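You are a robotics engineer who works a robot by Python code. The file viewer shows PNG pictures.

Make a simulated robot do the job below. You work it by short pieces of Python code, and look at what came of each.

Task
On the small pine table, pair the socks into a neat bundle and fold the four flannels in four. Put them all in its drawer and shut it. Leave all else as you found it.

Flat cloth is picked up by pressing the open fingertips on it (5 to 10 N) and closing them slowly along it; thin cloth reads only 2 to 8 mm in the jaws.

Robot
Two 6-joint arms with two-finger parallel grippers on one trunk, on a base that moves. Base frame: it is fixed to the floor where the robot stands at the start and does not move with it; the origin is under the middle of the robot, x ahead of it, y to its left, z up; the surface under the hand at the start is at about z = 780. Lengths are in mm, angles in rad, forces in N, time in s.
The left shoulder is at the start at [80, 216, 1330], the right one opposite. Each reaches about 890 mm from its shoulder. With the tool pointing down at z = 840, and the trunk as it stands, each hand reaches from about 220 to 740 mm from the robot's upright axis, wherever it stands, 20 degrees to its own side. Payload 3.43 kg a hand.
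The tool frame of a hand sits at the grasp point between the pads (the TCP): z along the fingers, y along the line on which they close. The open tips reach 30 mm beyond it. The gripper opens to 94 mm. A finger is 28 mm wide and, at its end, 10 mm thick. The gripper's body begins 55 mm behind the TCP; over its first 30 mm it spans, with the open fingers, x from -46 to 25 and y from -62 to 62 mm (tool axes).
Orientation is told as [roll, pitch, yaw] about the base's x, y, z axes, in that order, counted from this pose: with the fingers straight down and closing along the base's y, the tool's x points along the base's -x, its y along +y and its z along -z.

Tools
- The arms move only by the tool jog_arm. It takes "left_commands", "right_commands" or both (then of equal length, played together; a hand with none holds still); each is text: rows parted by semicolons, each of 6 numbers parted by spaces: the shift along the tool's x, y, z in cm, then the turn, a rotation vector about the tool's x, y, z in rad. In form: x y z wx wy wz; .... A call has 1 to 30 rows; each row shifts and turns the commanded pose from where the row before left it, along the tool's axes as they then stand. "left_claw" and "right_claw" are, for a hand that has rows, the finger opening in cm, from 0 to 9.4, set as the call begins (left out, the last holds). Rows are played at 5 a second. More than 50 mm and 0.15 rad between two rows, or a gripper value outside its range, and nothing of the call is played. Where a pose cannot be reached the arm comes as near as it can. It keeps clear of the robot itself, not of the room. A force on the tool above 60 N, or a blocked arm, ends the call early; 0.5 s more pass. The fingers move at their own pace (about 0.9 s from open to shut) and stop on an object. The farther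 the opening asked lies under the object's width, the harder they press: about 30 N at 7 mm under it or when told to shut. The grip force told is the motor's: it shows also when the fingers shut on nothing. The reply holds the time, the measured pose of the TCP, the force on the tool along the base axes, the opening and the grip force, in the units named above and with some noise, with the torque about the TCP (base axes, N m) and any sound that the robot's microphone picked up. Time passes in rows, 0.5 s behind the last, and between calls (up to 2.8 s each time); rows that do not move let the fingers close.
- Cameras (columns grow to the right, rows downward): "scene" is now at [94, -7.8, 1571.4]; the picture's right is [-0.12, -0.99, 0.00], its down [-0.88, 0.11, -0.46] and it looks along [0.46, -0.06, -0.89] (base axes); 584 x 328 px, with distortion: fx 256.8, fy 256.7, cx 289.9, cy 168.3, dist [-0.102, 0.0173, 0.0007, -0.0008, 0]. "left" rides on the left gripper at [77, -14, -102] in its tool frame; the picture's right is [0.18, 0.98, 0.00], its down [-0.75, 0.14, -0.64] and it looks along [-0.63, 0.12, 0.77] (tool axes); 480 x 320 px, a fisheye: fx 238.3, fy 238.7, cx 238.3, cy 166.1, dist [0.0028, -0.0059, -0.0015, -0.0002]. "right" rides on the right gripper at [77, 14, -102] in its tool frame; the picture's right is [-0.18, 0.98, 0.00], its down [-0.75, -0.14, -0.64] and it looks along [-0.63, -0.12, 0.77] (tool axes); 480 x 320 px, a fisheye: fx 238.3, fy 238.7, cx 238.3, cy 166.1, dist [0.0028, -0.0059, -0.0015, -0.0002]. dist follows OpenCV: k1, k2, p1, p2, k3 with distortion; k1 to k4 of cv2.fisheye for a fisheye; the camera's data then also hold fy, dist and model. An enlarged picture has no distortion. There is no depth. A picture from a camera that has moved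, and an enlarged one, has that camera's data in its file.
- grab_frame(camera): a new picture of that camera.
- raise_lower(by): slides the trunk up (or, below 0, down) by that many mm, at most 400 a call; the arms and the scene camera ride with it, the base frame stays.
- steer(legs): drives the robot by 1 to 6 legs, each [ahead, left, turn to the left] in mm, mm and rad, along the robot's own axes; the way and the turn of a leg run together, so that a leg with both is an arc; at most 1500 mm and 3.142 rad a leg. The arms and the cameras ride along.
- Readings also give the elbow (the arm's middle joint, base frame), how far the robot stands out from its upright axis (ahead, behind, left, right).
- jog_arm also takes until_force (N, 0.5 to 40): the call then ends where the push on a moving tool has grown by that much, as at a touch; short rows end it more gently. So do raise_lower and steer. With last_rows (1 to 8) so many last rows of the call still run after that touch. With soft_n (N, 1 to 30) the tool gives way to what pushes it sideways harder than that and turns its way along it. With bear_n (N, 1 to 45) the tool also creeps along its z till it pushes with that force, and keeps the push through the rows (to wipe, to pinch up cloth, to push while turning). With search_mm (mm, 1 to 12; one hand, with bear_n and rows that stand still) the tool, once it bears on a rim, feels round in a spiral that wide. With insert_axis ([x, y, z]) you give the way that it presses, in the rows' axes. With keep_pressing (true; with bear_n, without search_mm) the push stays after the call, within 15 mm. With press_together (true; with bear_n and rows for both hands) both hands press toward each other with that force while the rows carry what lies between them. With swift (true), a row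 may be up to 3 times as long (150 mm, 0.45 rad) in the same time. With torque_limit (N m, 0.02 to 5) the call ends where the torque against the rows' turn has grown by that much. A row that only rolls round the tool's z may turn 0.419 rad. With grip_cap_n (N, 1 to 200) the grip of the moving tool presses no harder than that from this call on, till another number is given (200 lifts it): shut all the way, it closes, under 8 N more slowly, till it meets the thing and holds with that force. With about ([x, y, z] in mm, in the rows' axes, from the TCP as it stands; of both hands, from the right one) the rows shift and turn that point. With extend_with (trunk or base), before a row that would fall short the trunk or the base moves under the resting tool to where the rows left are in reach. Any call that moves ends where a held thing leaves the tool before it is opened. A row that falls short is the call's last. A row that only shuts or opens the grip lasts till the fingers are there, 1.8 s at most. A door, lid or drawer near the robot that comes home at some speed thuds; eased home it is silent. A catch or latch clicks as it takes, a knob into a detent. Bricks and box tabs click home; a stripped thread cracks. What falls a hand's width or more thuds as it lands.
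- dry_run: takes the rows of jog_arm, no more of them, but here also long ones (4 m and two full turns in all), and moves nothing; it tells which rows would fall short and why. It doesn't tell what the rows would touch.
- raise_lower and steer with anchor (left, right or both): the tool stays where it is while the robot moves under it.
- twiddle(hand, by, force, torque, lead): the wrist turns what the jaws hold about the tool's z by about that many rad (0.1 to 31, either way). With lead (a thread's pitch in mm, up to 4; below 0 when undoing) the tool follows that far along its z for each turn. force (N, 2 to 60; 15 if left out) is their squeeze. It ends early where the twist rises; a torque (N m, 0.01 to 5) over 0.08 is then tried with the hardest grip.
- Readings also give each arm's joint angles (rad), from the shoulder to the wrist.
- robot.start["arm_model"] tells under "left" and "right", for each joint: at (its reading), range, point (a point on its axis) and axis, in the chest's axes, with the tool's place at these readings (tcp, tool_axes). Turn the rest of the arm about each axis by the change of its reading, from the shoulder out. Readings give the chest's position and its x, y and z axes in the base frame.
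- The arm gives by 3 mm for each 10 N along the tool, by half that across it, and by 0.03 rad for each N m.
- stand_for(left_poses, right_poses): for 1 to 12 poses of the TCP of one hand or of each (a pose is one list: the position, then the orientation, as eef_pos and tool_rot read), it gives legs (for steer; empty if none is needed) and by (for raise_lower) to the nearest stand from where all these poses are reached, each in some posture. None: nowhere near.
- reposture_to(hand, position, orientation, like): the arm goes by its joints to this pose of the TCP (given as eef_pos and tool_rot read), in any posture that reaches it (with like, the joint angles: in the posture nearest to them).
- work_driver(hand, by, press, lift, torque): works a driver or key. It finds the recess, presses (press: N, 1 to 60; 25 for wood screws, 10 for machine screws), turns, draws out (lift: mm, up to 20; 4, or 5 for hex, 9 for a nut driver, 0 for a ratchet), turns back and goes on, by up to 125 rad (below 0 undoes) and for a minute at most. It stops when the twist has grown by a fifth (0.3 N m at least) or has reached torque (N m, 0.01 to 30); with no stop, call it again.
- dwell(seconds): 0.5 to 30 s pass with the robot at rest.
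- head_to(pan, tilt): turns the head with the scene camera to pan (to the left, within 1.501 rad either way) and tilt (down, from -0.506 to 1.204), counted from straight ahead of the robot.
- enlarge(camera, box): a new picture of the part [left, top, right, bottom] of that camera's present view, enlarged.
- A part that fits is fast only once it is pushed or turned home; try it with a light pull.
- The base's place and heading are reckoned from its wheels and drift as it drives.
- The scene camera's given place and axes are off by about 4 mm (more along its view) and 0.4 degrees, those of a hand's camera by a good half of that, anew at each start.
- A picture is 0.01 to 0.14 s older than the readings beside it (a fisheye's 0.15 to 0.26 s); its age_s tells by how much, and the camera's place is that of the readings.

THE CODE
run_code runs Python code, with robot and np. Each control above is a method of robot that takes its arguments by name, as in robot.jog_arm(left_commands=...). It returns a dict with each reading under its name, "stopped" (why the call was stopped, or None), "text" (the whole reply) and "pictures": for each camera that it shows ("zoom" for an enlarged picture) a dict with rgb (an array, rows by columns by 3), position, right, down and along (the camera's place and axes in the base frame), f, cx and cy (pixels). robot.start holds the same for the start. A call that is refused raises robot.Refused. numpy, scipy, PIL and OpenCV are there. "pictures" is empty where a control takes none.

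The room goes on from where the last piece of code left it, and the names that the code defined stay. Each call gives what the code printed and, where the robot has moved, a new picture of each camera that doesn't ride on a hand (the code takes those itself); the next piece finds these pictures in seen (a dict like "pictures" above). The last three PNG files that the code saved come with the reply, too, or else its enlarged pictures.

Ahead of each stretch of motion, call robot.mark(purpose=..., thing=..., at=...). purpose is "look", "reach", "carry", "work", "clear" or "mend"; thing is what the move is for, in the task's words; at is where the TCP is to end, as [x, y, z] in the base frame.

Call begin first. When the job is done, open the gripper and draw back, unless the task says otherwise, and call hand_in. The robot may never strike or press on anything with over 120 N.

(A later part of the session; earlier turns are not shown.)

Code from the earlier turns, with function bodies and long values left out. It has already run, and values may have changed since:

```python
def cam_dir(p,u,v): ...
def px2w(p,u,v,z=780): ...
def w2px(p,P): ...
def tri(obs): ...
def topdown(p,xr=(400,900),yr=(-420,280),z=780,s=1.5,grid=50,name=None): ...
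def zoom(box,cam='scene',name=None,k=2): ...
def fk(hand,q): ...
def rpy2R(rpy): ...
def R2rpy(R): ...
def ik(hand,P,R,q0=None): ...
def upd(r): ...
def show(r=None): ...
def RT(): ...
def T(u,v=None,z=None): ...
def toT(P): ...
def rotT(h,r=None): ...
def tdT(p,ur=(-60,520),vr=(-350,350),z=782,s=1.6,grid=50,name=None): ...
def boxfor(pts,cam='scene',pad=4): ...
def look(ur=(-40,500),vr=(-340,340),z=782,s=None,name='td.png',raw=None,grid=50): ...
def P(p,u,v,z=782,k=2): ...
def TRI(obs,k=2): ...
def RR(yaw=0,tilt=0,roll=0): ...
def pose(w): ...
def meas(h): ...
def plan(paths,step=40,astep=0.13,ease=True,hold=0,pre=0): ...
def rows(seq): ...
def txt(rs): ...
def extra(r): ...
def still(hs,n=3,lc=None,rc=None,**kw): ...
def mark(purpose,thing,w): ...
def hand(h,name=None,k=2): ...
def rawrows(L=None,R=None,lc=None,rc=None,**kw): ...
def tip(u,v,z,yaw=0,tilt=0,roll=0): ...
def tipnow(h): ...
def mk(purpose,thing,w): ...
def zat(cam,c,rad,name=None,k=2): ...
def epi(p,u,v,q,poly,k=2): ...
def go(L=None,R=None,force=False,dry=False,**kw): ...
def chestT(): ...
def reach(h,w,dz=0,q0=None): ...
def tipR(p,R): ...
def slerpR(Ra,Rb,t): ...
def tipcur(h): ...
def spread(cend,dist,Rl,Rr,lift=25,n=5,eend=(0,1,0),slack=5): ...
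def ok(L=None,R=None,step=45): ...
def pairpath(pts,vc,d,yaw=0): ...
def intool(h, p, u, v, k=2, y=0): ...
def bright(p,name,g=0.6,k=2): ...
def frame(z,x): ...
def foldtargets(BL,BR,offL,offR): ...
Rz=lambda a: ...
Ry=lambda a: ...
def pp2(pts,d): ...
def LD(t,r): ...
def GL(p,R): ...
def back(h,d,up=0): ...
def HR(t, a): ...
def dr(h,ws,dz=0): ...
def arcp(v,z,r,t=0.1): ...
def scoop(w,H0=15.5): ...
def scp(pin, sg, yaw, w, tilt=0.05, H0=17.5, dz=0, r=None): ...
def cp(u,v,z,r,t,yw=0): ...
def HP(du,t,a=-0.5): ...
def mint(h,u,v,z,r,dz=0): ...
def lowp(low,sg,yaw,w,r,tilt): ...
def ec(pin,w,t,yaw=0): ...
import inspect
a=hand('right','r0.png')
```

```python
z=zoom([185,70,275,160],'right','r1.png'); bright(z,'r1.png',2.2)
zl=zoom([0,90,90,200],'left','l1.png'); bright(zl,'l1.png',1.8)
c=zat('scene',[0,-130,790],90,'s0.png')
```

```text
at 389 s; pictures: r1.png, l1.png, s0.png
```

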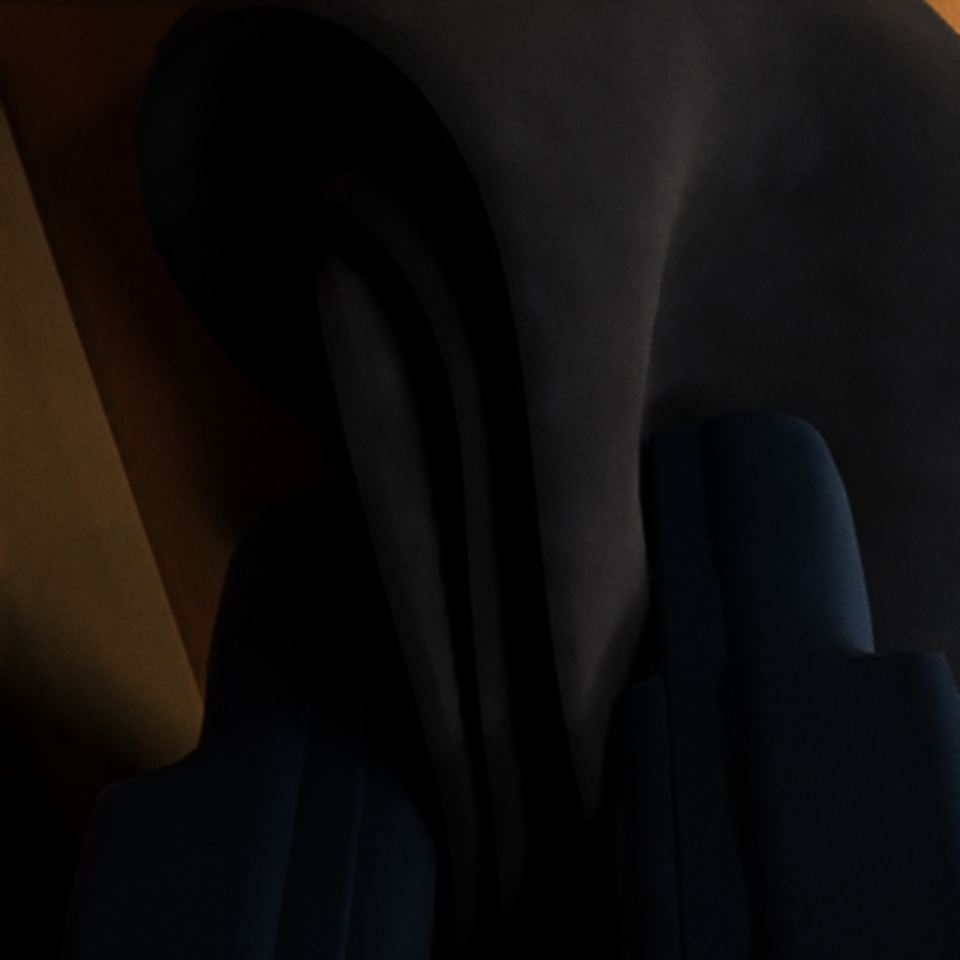

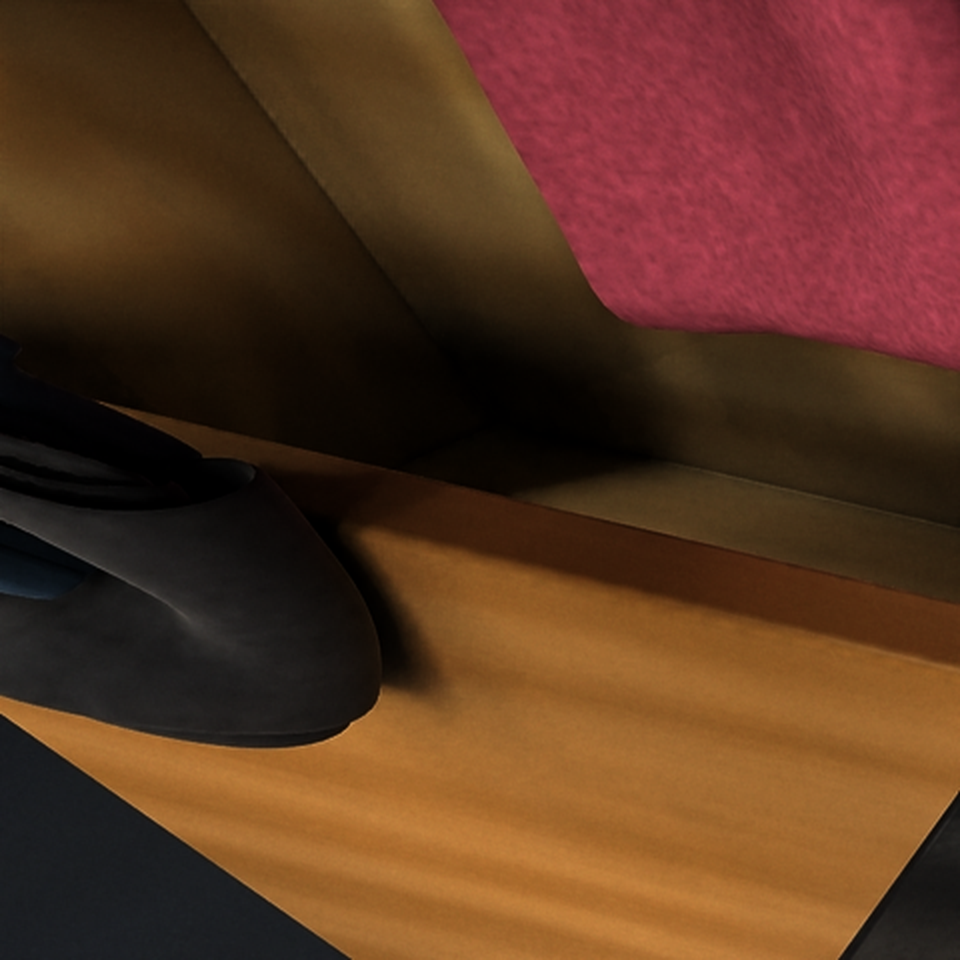

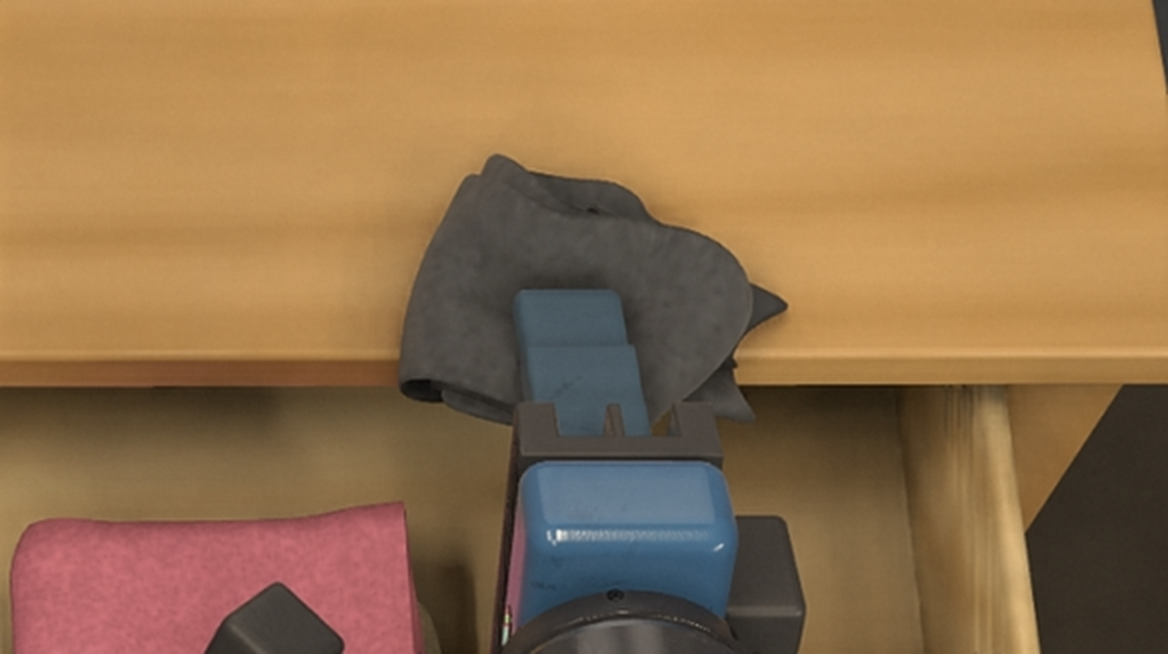

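```python
bright(z,'r1.png',0.5)
zl=zoom([0,115,50,185],'left','l1.png'); bright(zl,'l1.png',0.5)
z2=zoom([190,130,280,220],'right','r2.png'); bright(z2,'r2.png',0.5)
```

```text
at 389 s; pictures: r1.png, l1.png, r2.png
```

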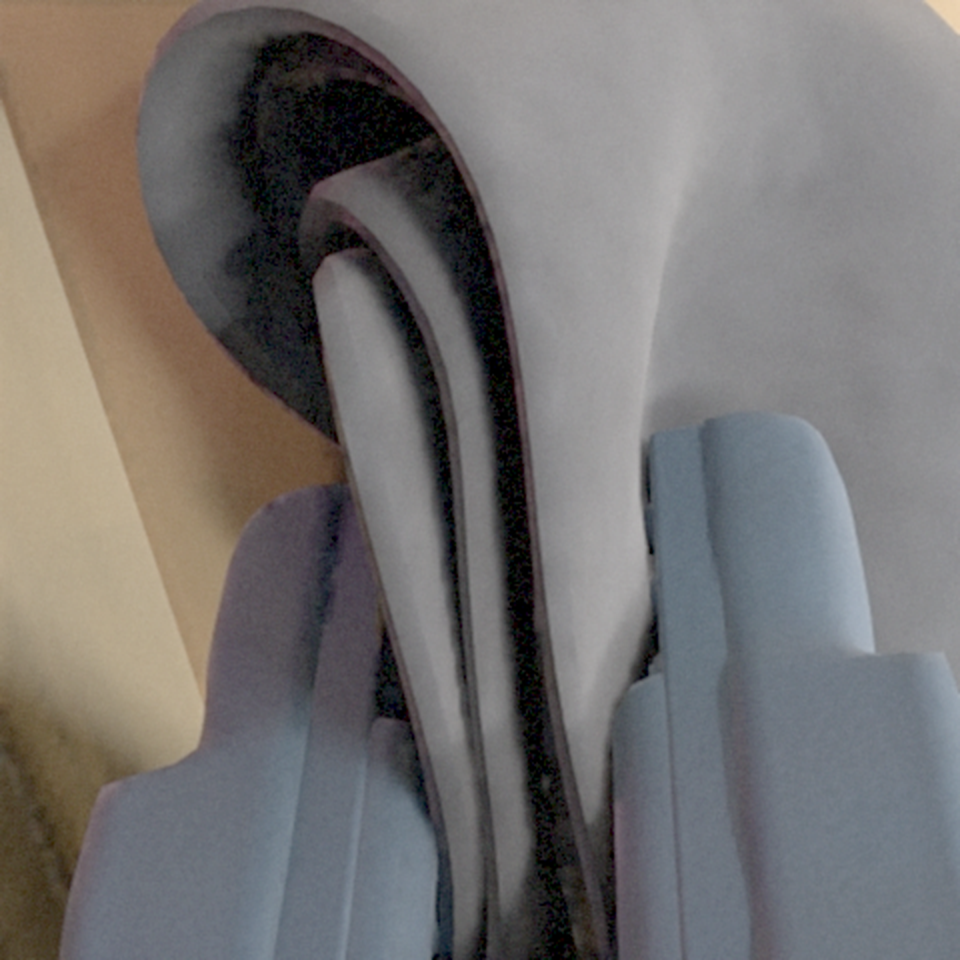

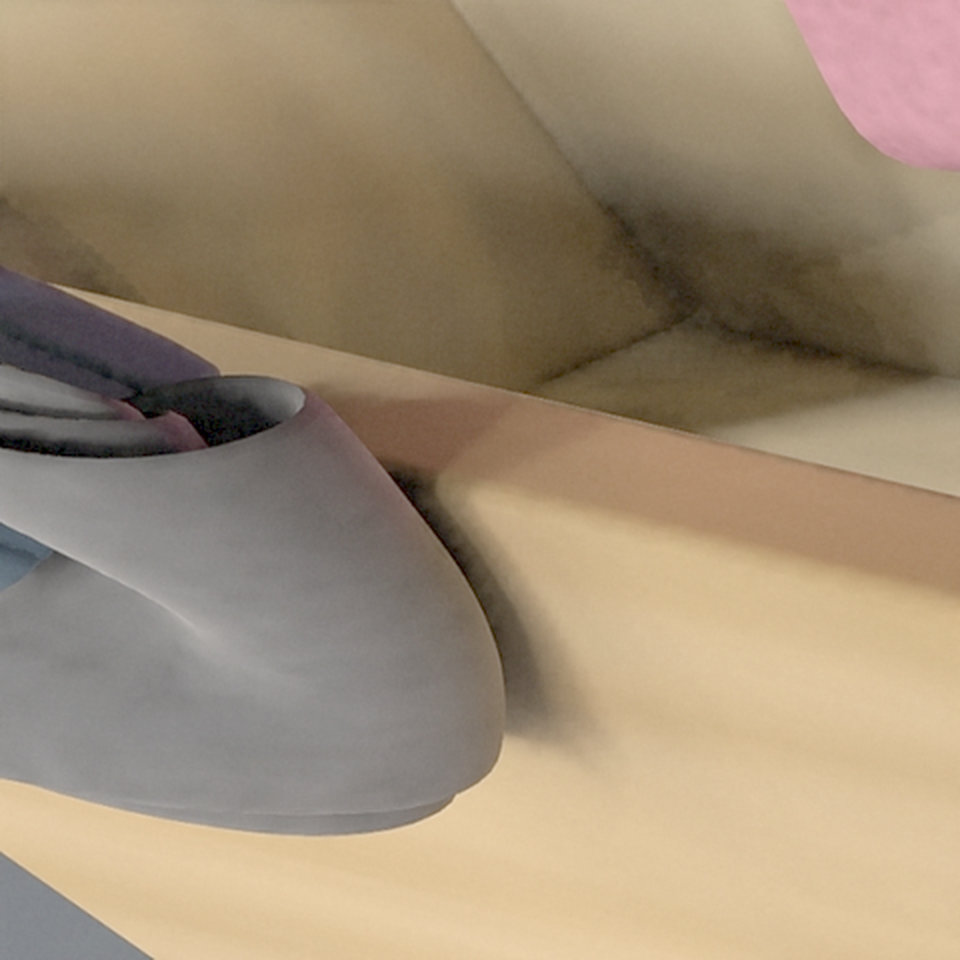

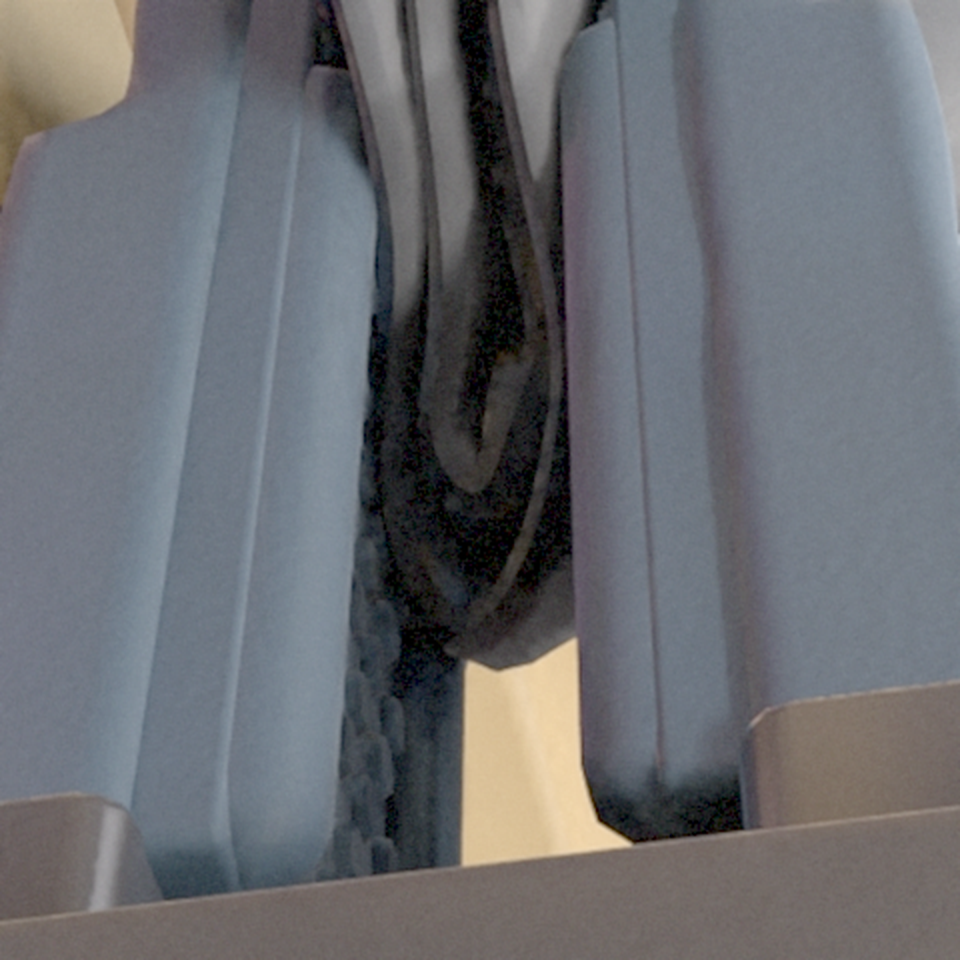

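```python
mk('carry','sock bundle',ec([-35,-178,678],22,0.7))
r=go(None,[ec([-3,-127,821],18,1.12)],step=10)
a=hand('right','r0.png'); z=zoom([150,40,330,220],'right','r1.png'); bright(z,'r1.png',0.6)
zl=zoom([0,90,90,200],'left','l1.png'); bright(zl,'l1.png',0.6)
c=zat('scene',[0,-130,790],90,'s0.png')
```

```text
t 389.6 stopped None
  left uvz [-79.  190.9 797.8] rot [-0.183 -0.038 -0.04 ] F [-0.8, 0.7, 1.1] open 54.0 gf 0.0
  right uvz [ -34.9 -126.   824.9] rot [ 1.117  0.    -1.567] F [0.4, 1.3, 3.7] open 13.3 gf 29.8
  chest [27.4, -36.4, 1270.8] base [25.4, -34.1, -0.117]
  >> right joints allow a turn about the tool's z of: [0.524, -5.411]
at 390 s; pictures: scene, r1.png, l1.png, s0.png
```

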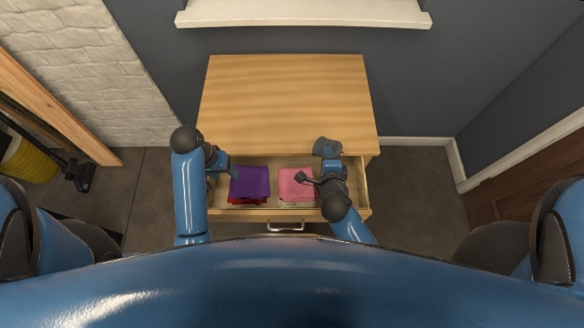

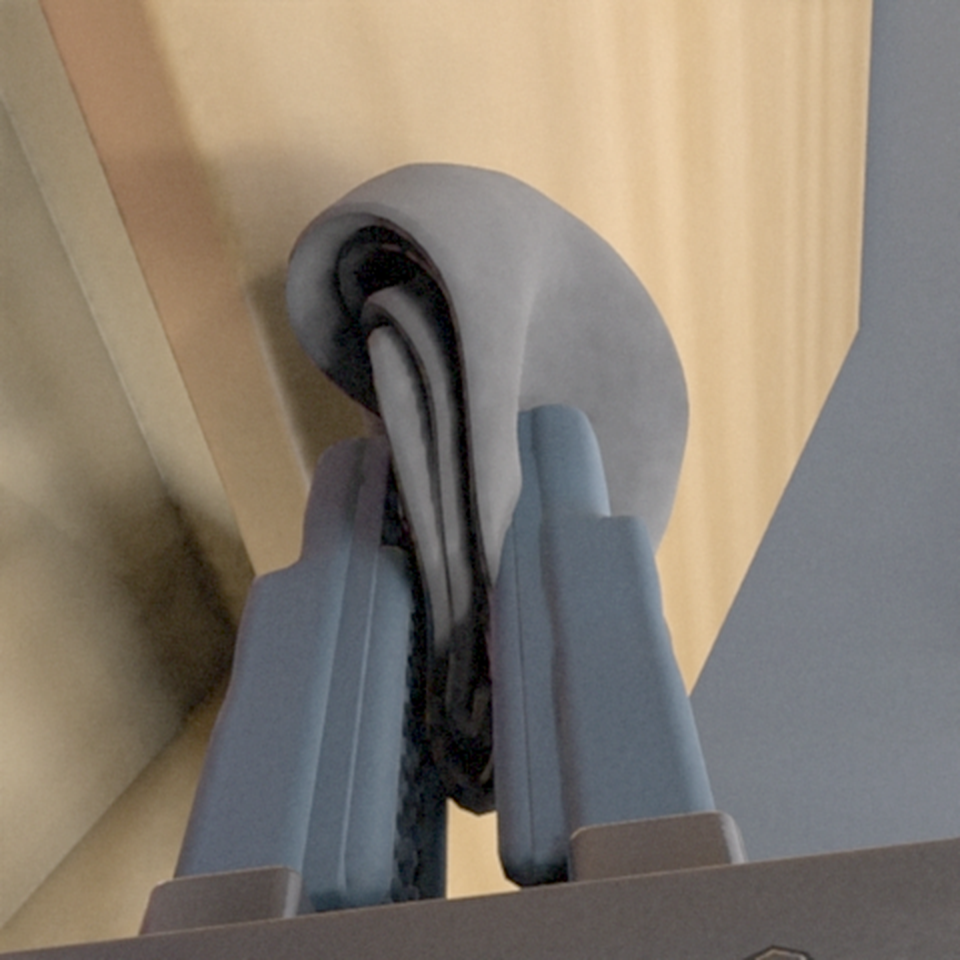

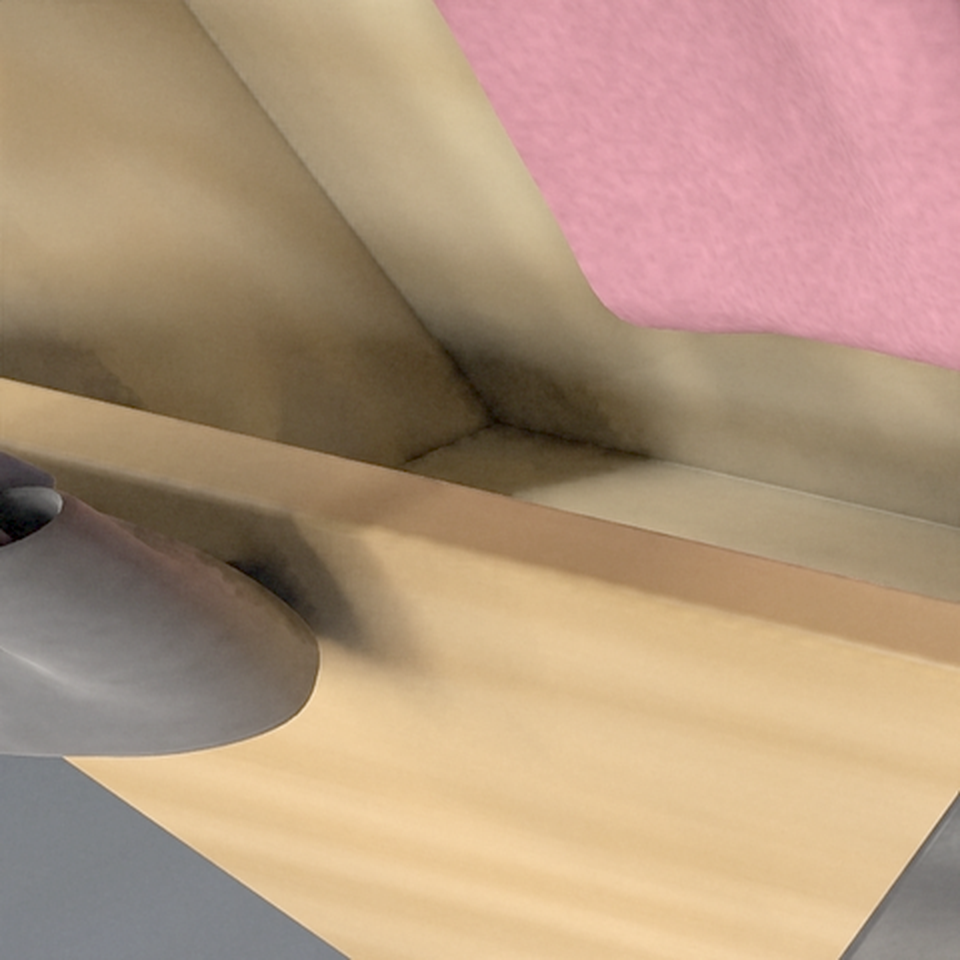

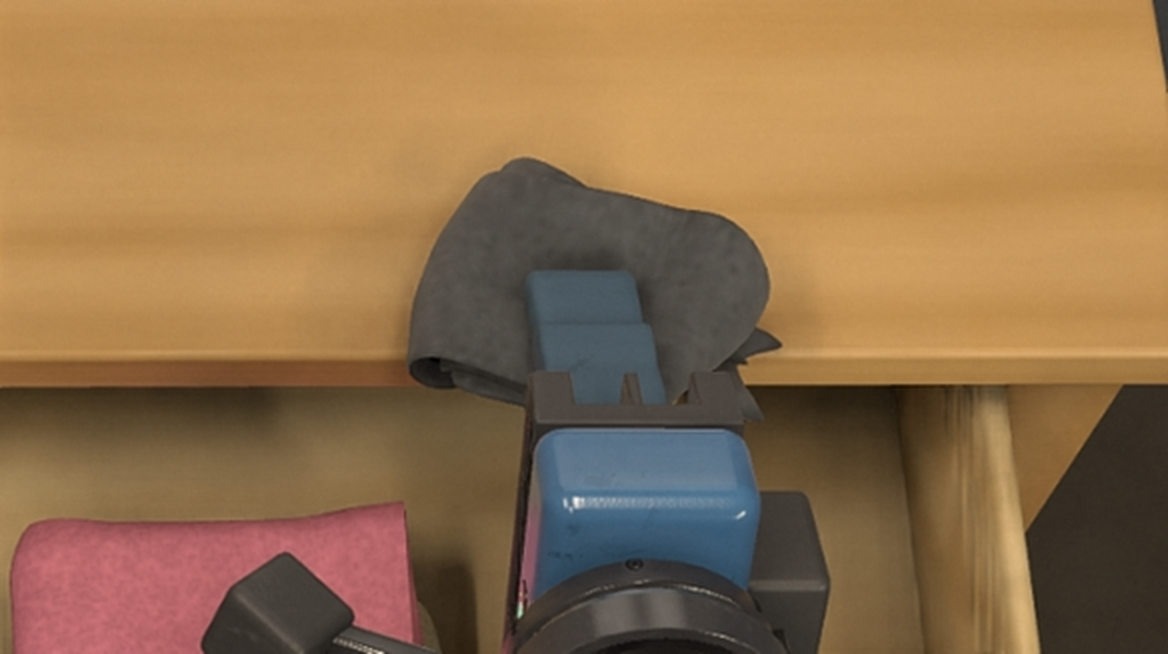

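```python
w=[ec([-15,-133,835],18,1.08),ec([-45,-152,835],18,1.0),ec([-68,-170,815],18,0.9)]
print(dr('right',w)[:200])
r=go(None,w,step=12)
a=hand('right','r0.png'); z=zoom([140,40,340,240],'right','r1.png'); bright(z,'r1.png',0.6)
b=hand('left','l0.png')
c=zat('scene',[-50,-150,780],130,'s0.png')
```

```text
every row is in reach
t 391.7 stopped None
  left uvz [-79.2 190.9 797.8] rot [-0.183 -0.038 -0.04 ] F [-0.8, 0.7, 1.1] open 54.0 gf 0.0
  right uvz [ -97.7 -170.   825.6] rot [ 0.899  0.    -1.564] F [-0.3, 0.7, 3.6] open 13.3 gf 29.8
  chest [27.3, -36.5, 1270.9] base [25.4, -34.1, -0.117]
  >> right joints allow a turn about the tool's z of: [0.873, -5.061]
at 392 s; pictures: scene, r1.png, l0.png, s0.png
```

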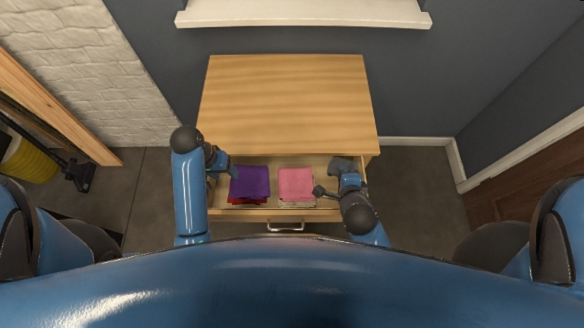

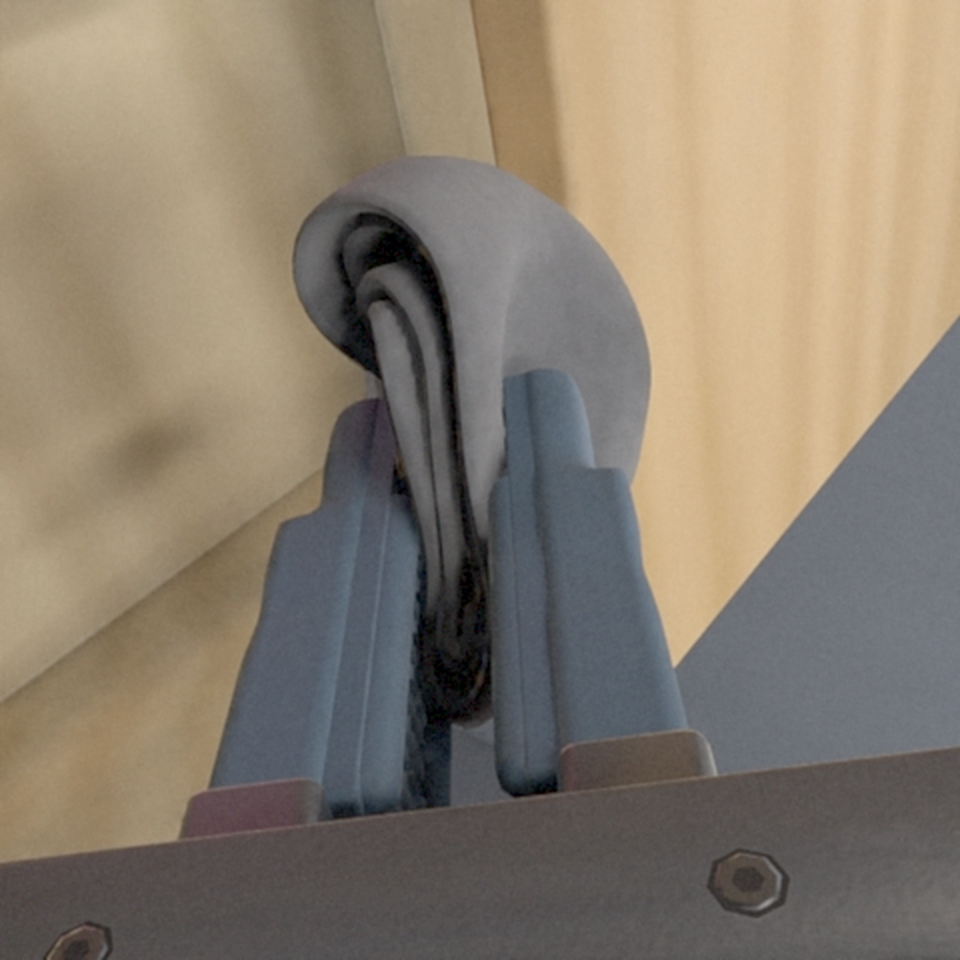

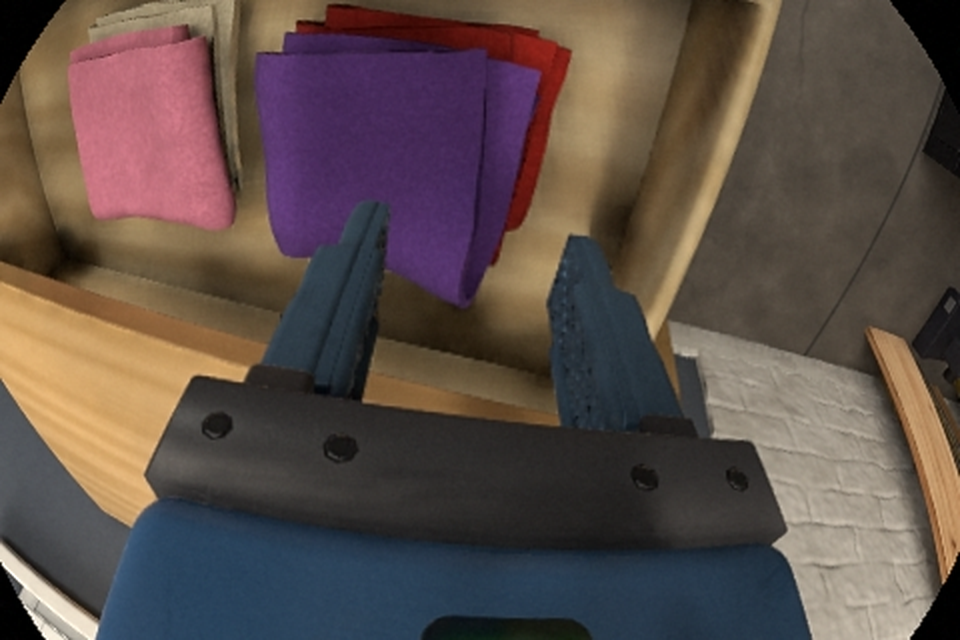

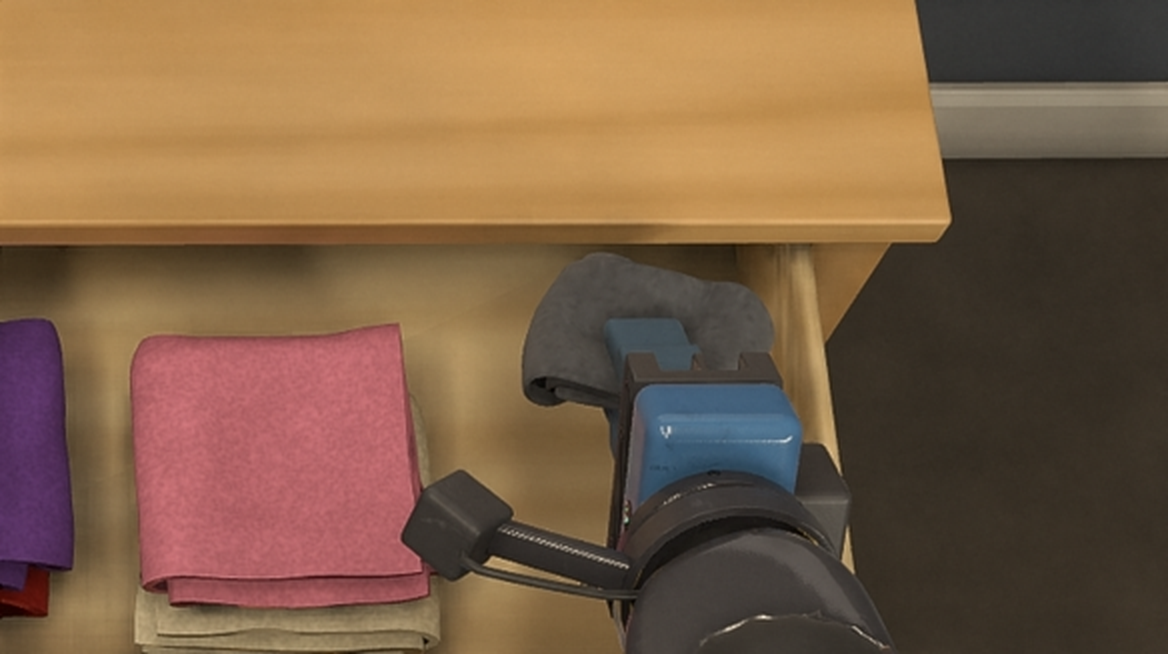

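```python
w=[ec([-66,-172,772],18,0.8),ec([-48,-172,738],18,0.73),ec([-24,-172,716],18,0.72)]
print(dr('right',w+[ec([-38,-172,678],18,0.7)])[:200])
r=go(None,w,step=14)
a=hand('right','r0.png'); 
b=zoom([0,20,130,170],'left','l0.png'); bright(b,'l0.png',0.7)
c=zat('scene',[-50,-150,700],130,'s0.png')
```

```text
every row is in reach
t 394.3 stopped None
  left uvz [-79.2 190.9 797.8] rot [-0.183 -0.038 -0.04 ] F [-0.7, 0.7, 1.2] open 54.0 gf 0.0
  right uvz [ -51.2 -172.   732. ] rot [ 0.722  0.002 -1.564] F [0.0, 0.0, 4.0] open 13.3 gf 30.0
  chest [27.2, -36.5, 1270.9] base [25.4, -34.1, -0.117]
  >> right joints allow a turn about the tool's z of: [1.047, -4.887]
at 395 s; pictures: scene, r0.png, l0.png, s0.png
```

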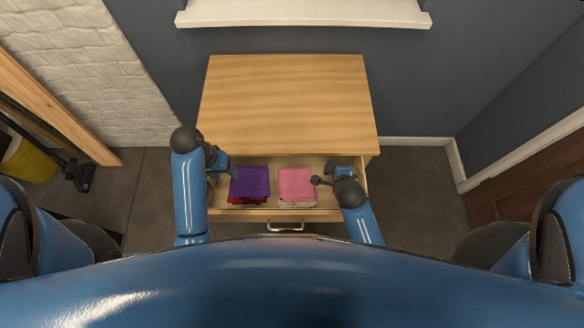

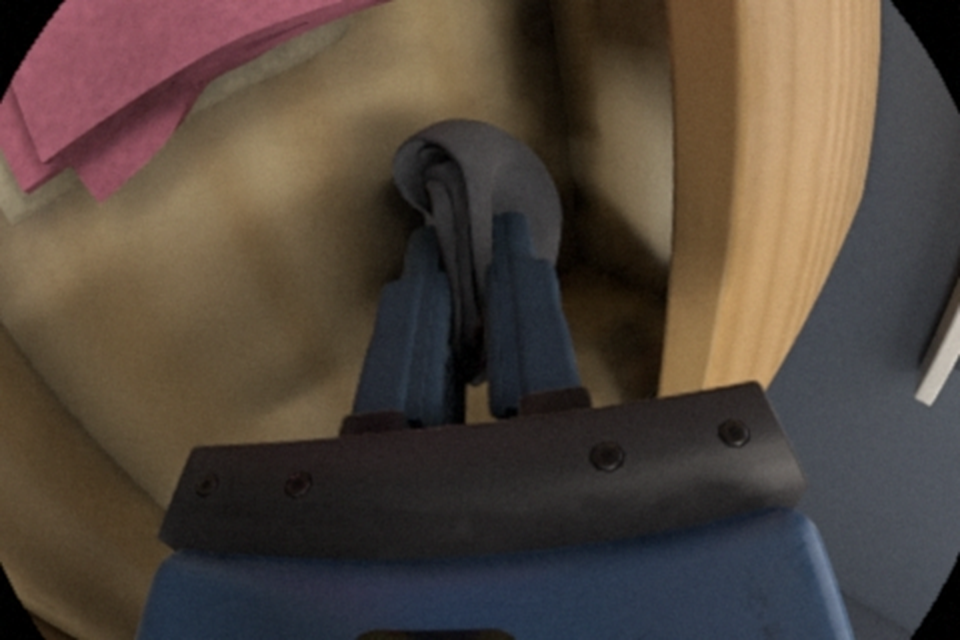

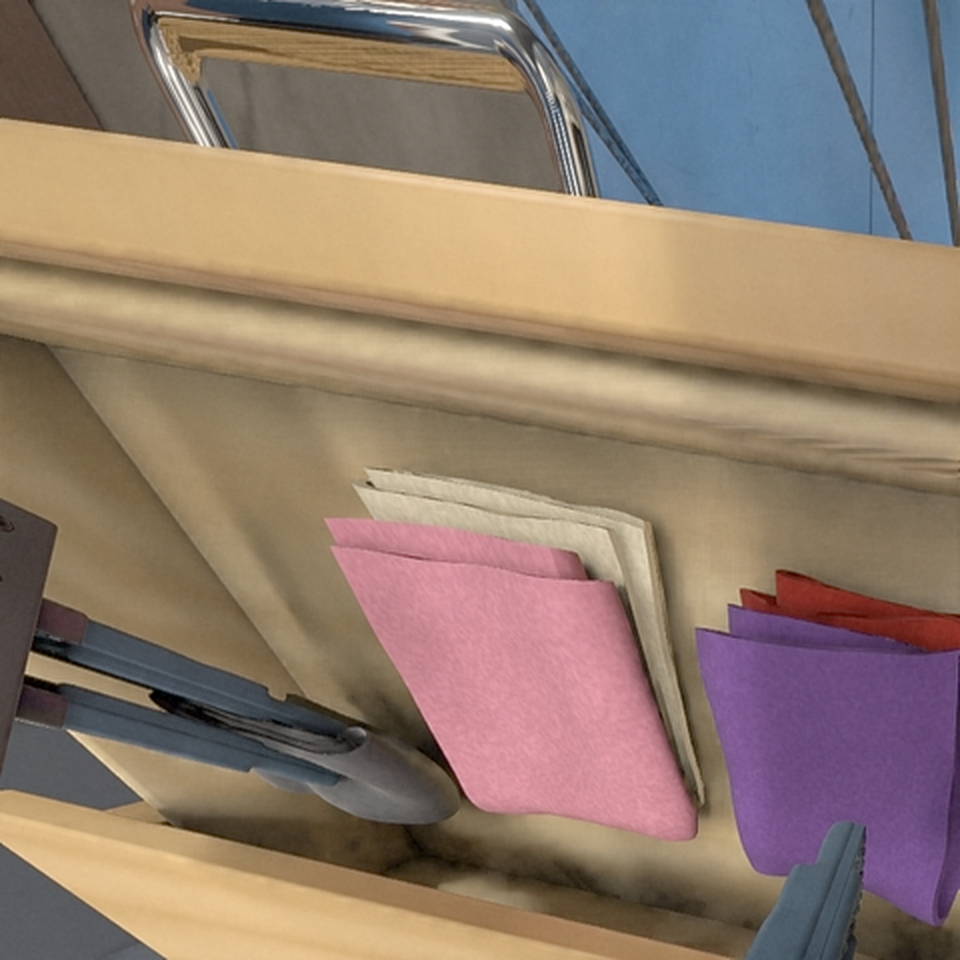

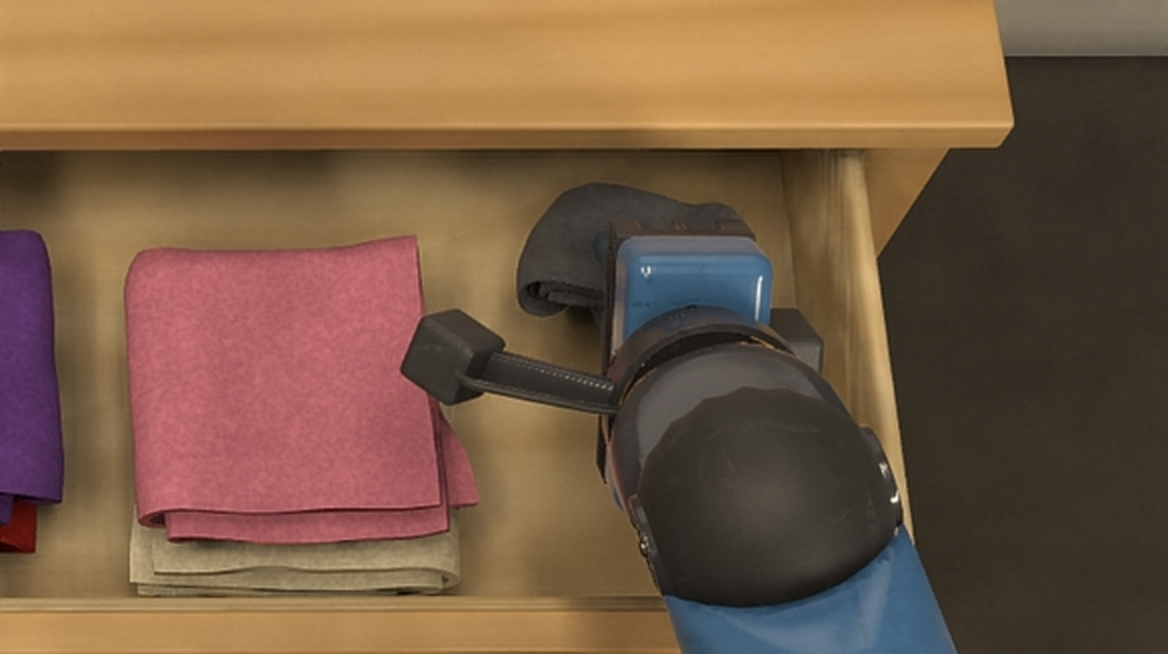

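```python
w=[ec([-26,-172,697],18,0.72),ec([-36,-172,679],18,0.72)]
r=go(None,w,step=8)
a=hand('right','r0.png'); 
b=zoom([0,70,90,170],'left','l0.png'); bright(b,'l0.png',0.7)
c=zat('scene',[-50,-150,700],130,'s0.png')
```

```text
t 396.2 stopped None
  left uvz [-79.2 191.1 797.8] rot [-0.183 -0.038 -0.04 ] F [-0.8, 0.7, 1.1] open 54.0 gf 0.1
  right uvz [ -62.5 -171.7  695.7] rot [ 0.73   0.002 -1.564] F [-0.4, 0.0, 6.2] open 13.3 gf 30.0
  chest [27.1, -36.3, 1270.9] base [25.4, -34.1, -0.117]
  >> right joints allow a turn about the tool's z of: [1.047, -4.887]
at 397 s; pictures: scene, r0.png, l0.png, s0.png
```

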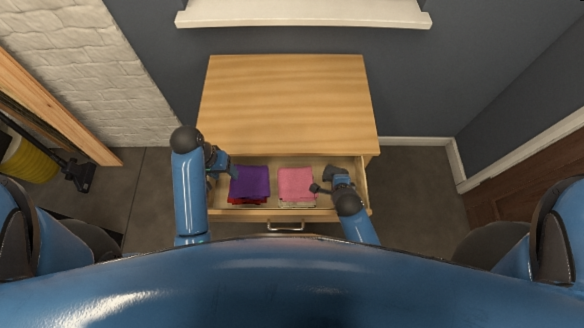

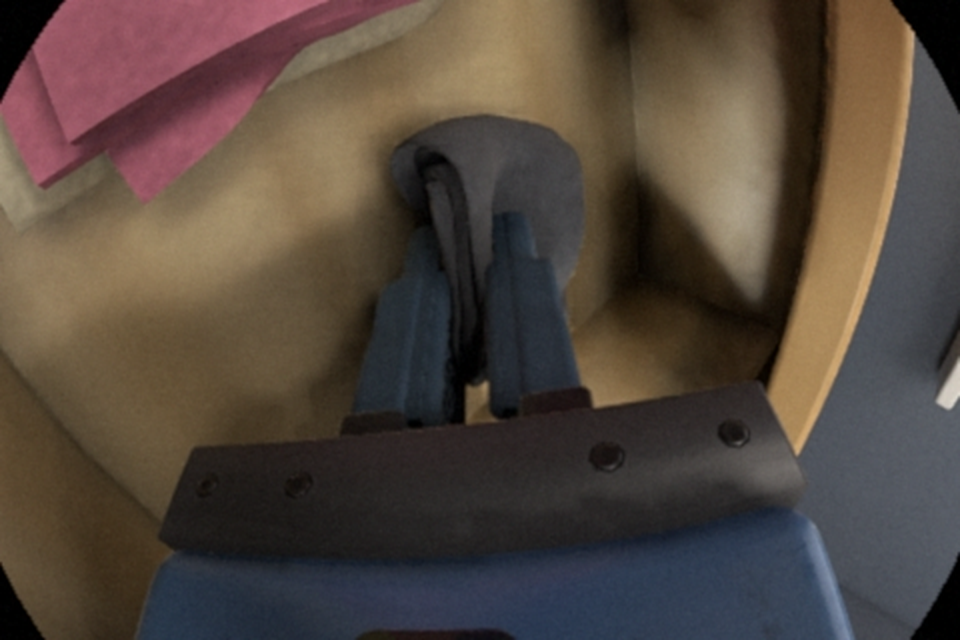

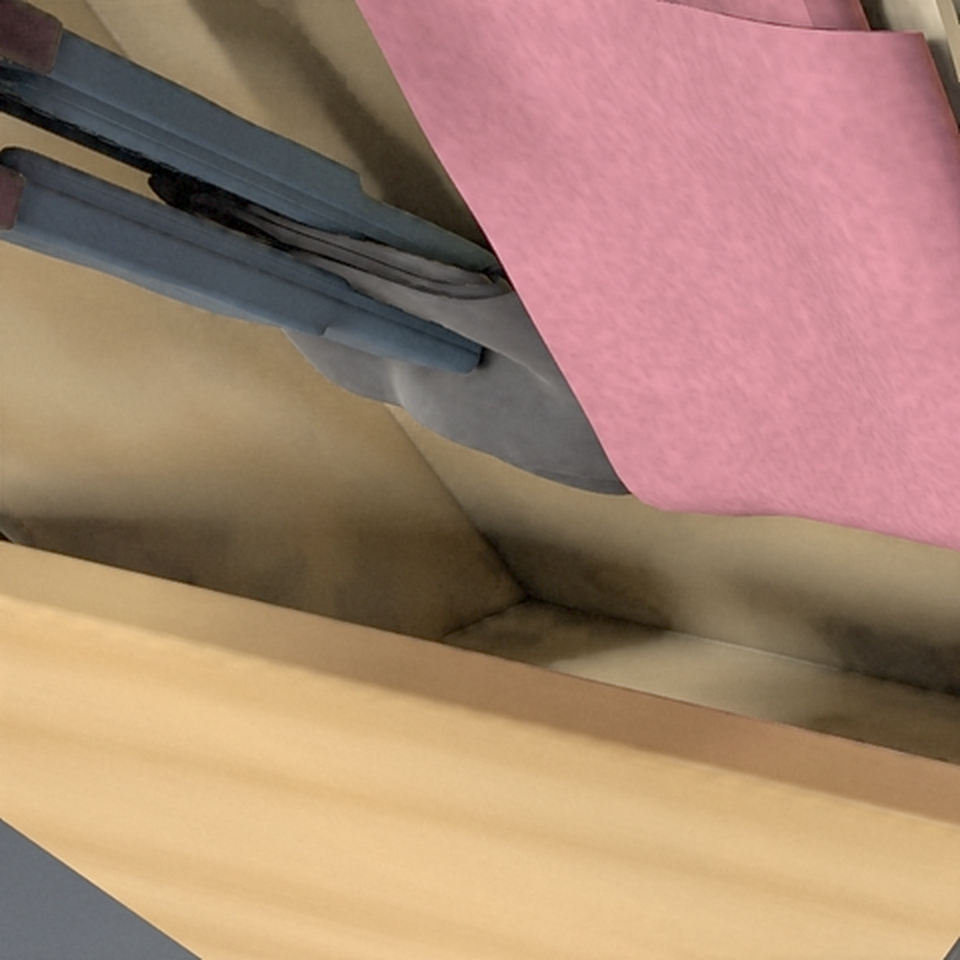

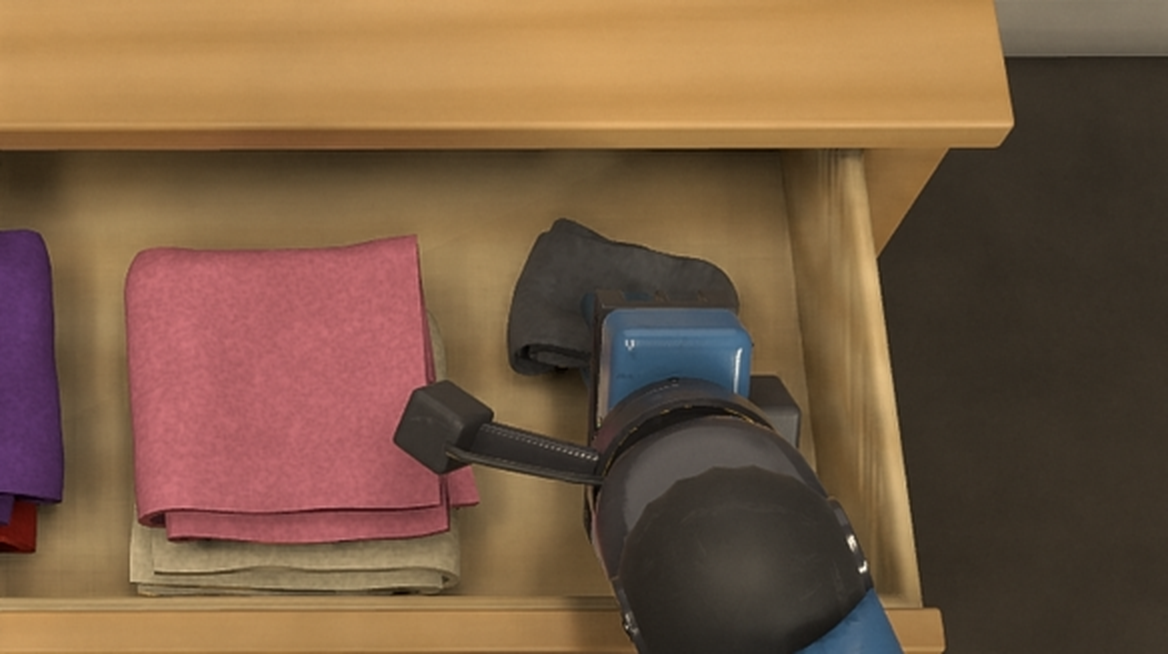

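```python
pin=[-37,-172,679]
st=[(26,0.52),(39,0.37),(54,0.27)]
print(dr('right',[ec(pin,w,t) for w,t in st])[:200])
mk('clear','sock bundle',ec(pin,*st[-1]))
for w,t in st:
    r=go(None,[ec(pin,w,t)],rc=w,astep=0.11,ease=False)
    if r['stopped']: break
a=hand('right','r0.png'); z=zoom([150,40,330,220],'right','r1.png'); bright(z,'r1.png',0.6)
c=zat('scene',[-50,-150,700],130,'s0.png')
```

```text
every row is in reach
t 397.9 stopped None
  left uvz [-79.2 191.  797.8] rot [-0.183 -0.038 -0.04 ] F [-1.0, 0.4, 1.6] open 54.0 gf 0.1
  right uvz [ -63.8 -171.7  697.8] rot [ 0.522  0.    -1.565] F [-1.3, -1.1, 5.3] open 26.3 gf 0.0
  chest [27.2, -36.4, 1270.9] base [25.4, -34.1, -0.117]
  >> right joints allow a turn about the tool's z of: [1.047, -4.712]
t 399.0 stopped None
  left uvz [-79.1 191.  797.7] rot [-0.183 -0.038 -0.04 ] F [-1.0, 0.3, 1.6] open 54.0 gf 0.2
  right uvz [ -66.8 -171.7  699.8] rot [ 0.372  0.002 -1.565] F [-0.8, -0.1, 3.9] open 39.6 gf 0.1
  chest [27.4, -36.4, 1270.9] base [25.4, -34.1, -0.117]
  >> right joints allow a turn about the tool's z of: [1.222, -4.712]
t 399.6 stopped None
  left uvz [-78.8 191.  797.6] rot [-0.183 -0.037 -0.04 ] F [0.2, 1.7, 1.7] open 54.0 gf 0.1
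  right uvz [ -71.4 -171.6  699.8] rot [ 0.276  0.002 -1.565] F [0.1, -1.6, 3.6] open 53.6 gf 0.6
  chest [27.9, -36.4, 1270.9] base [25.4, -34.1, -0.117]
  >> right joints allow a turn about the tool's z of: [1.222, -4.712]
at 400 s; pictures: scene, r0.png, r1.png, s0.png
```

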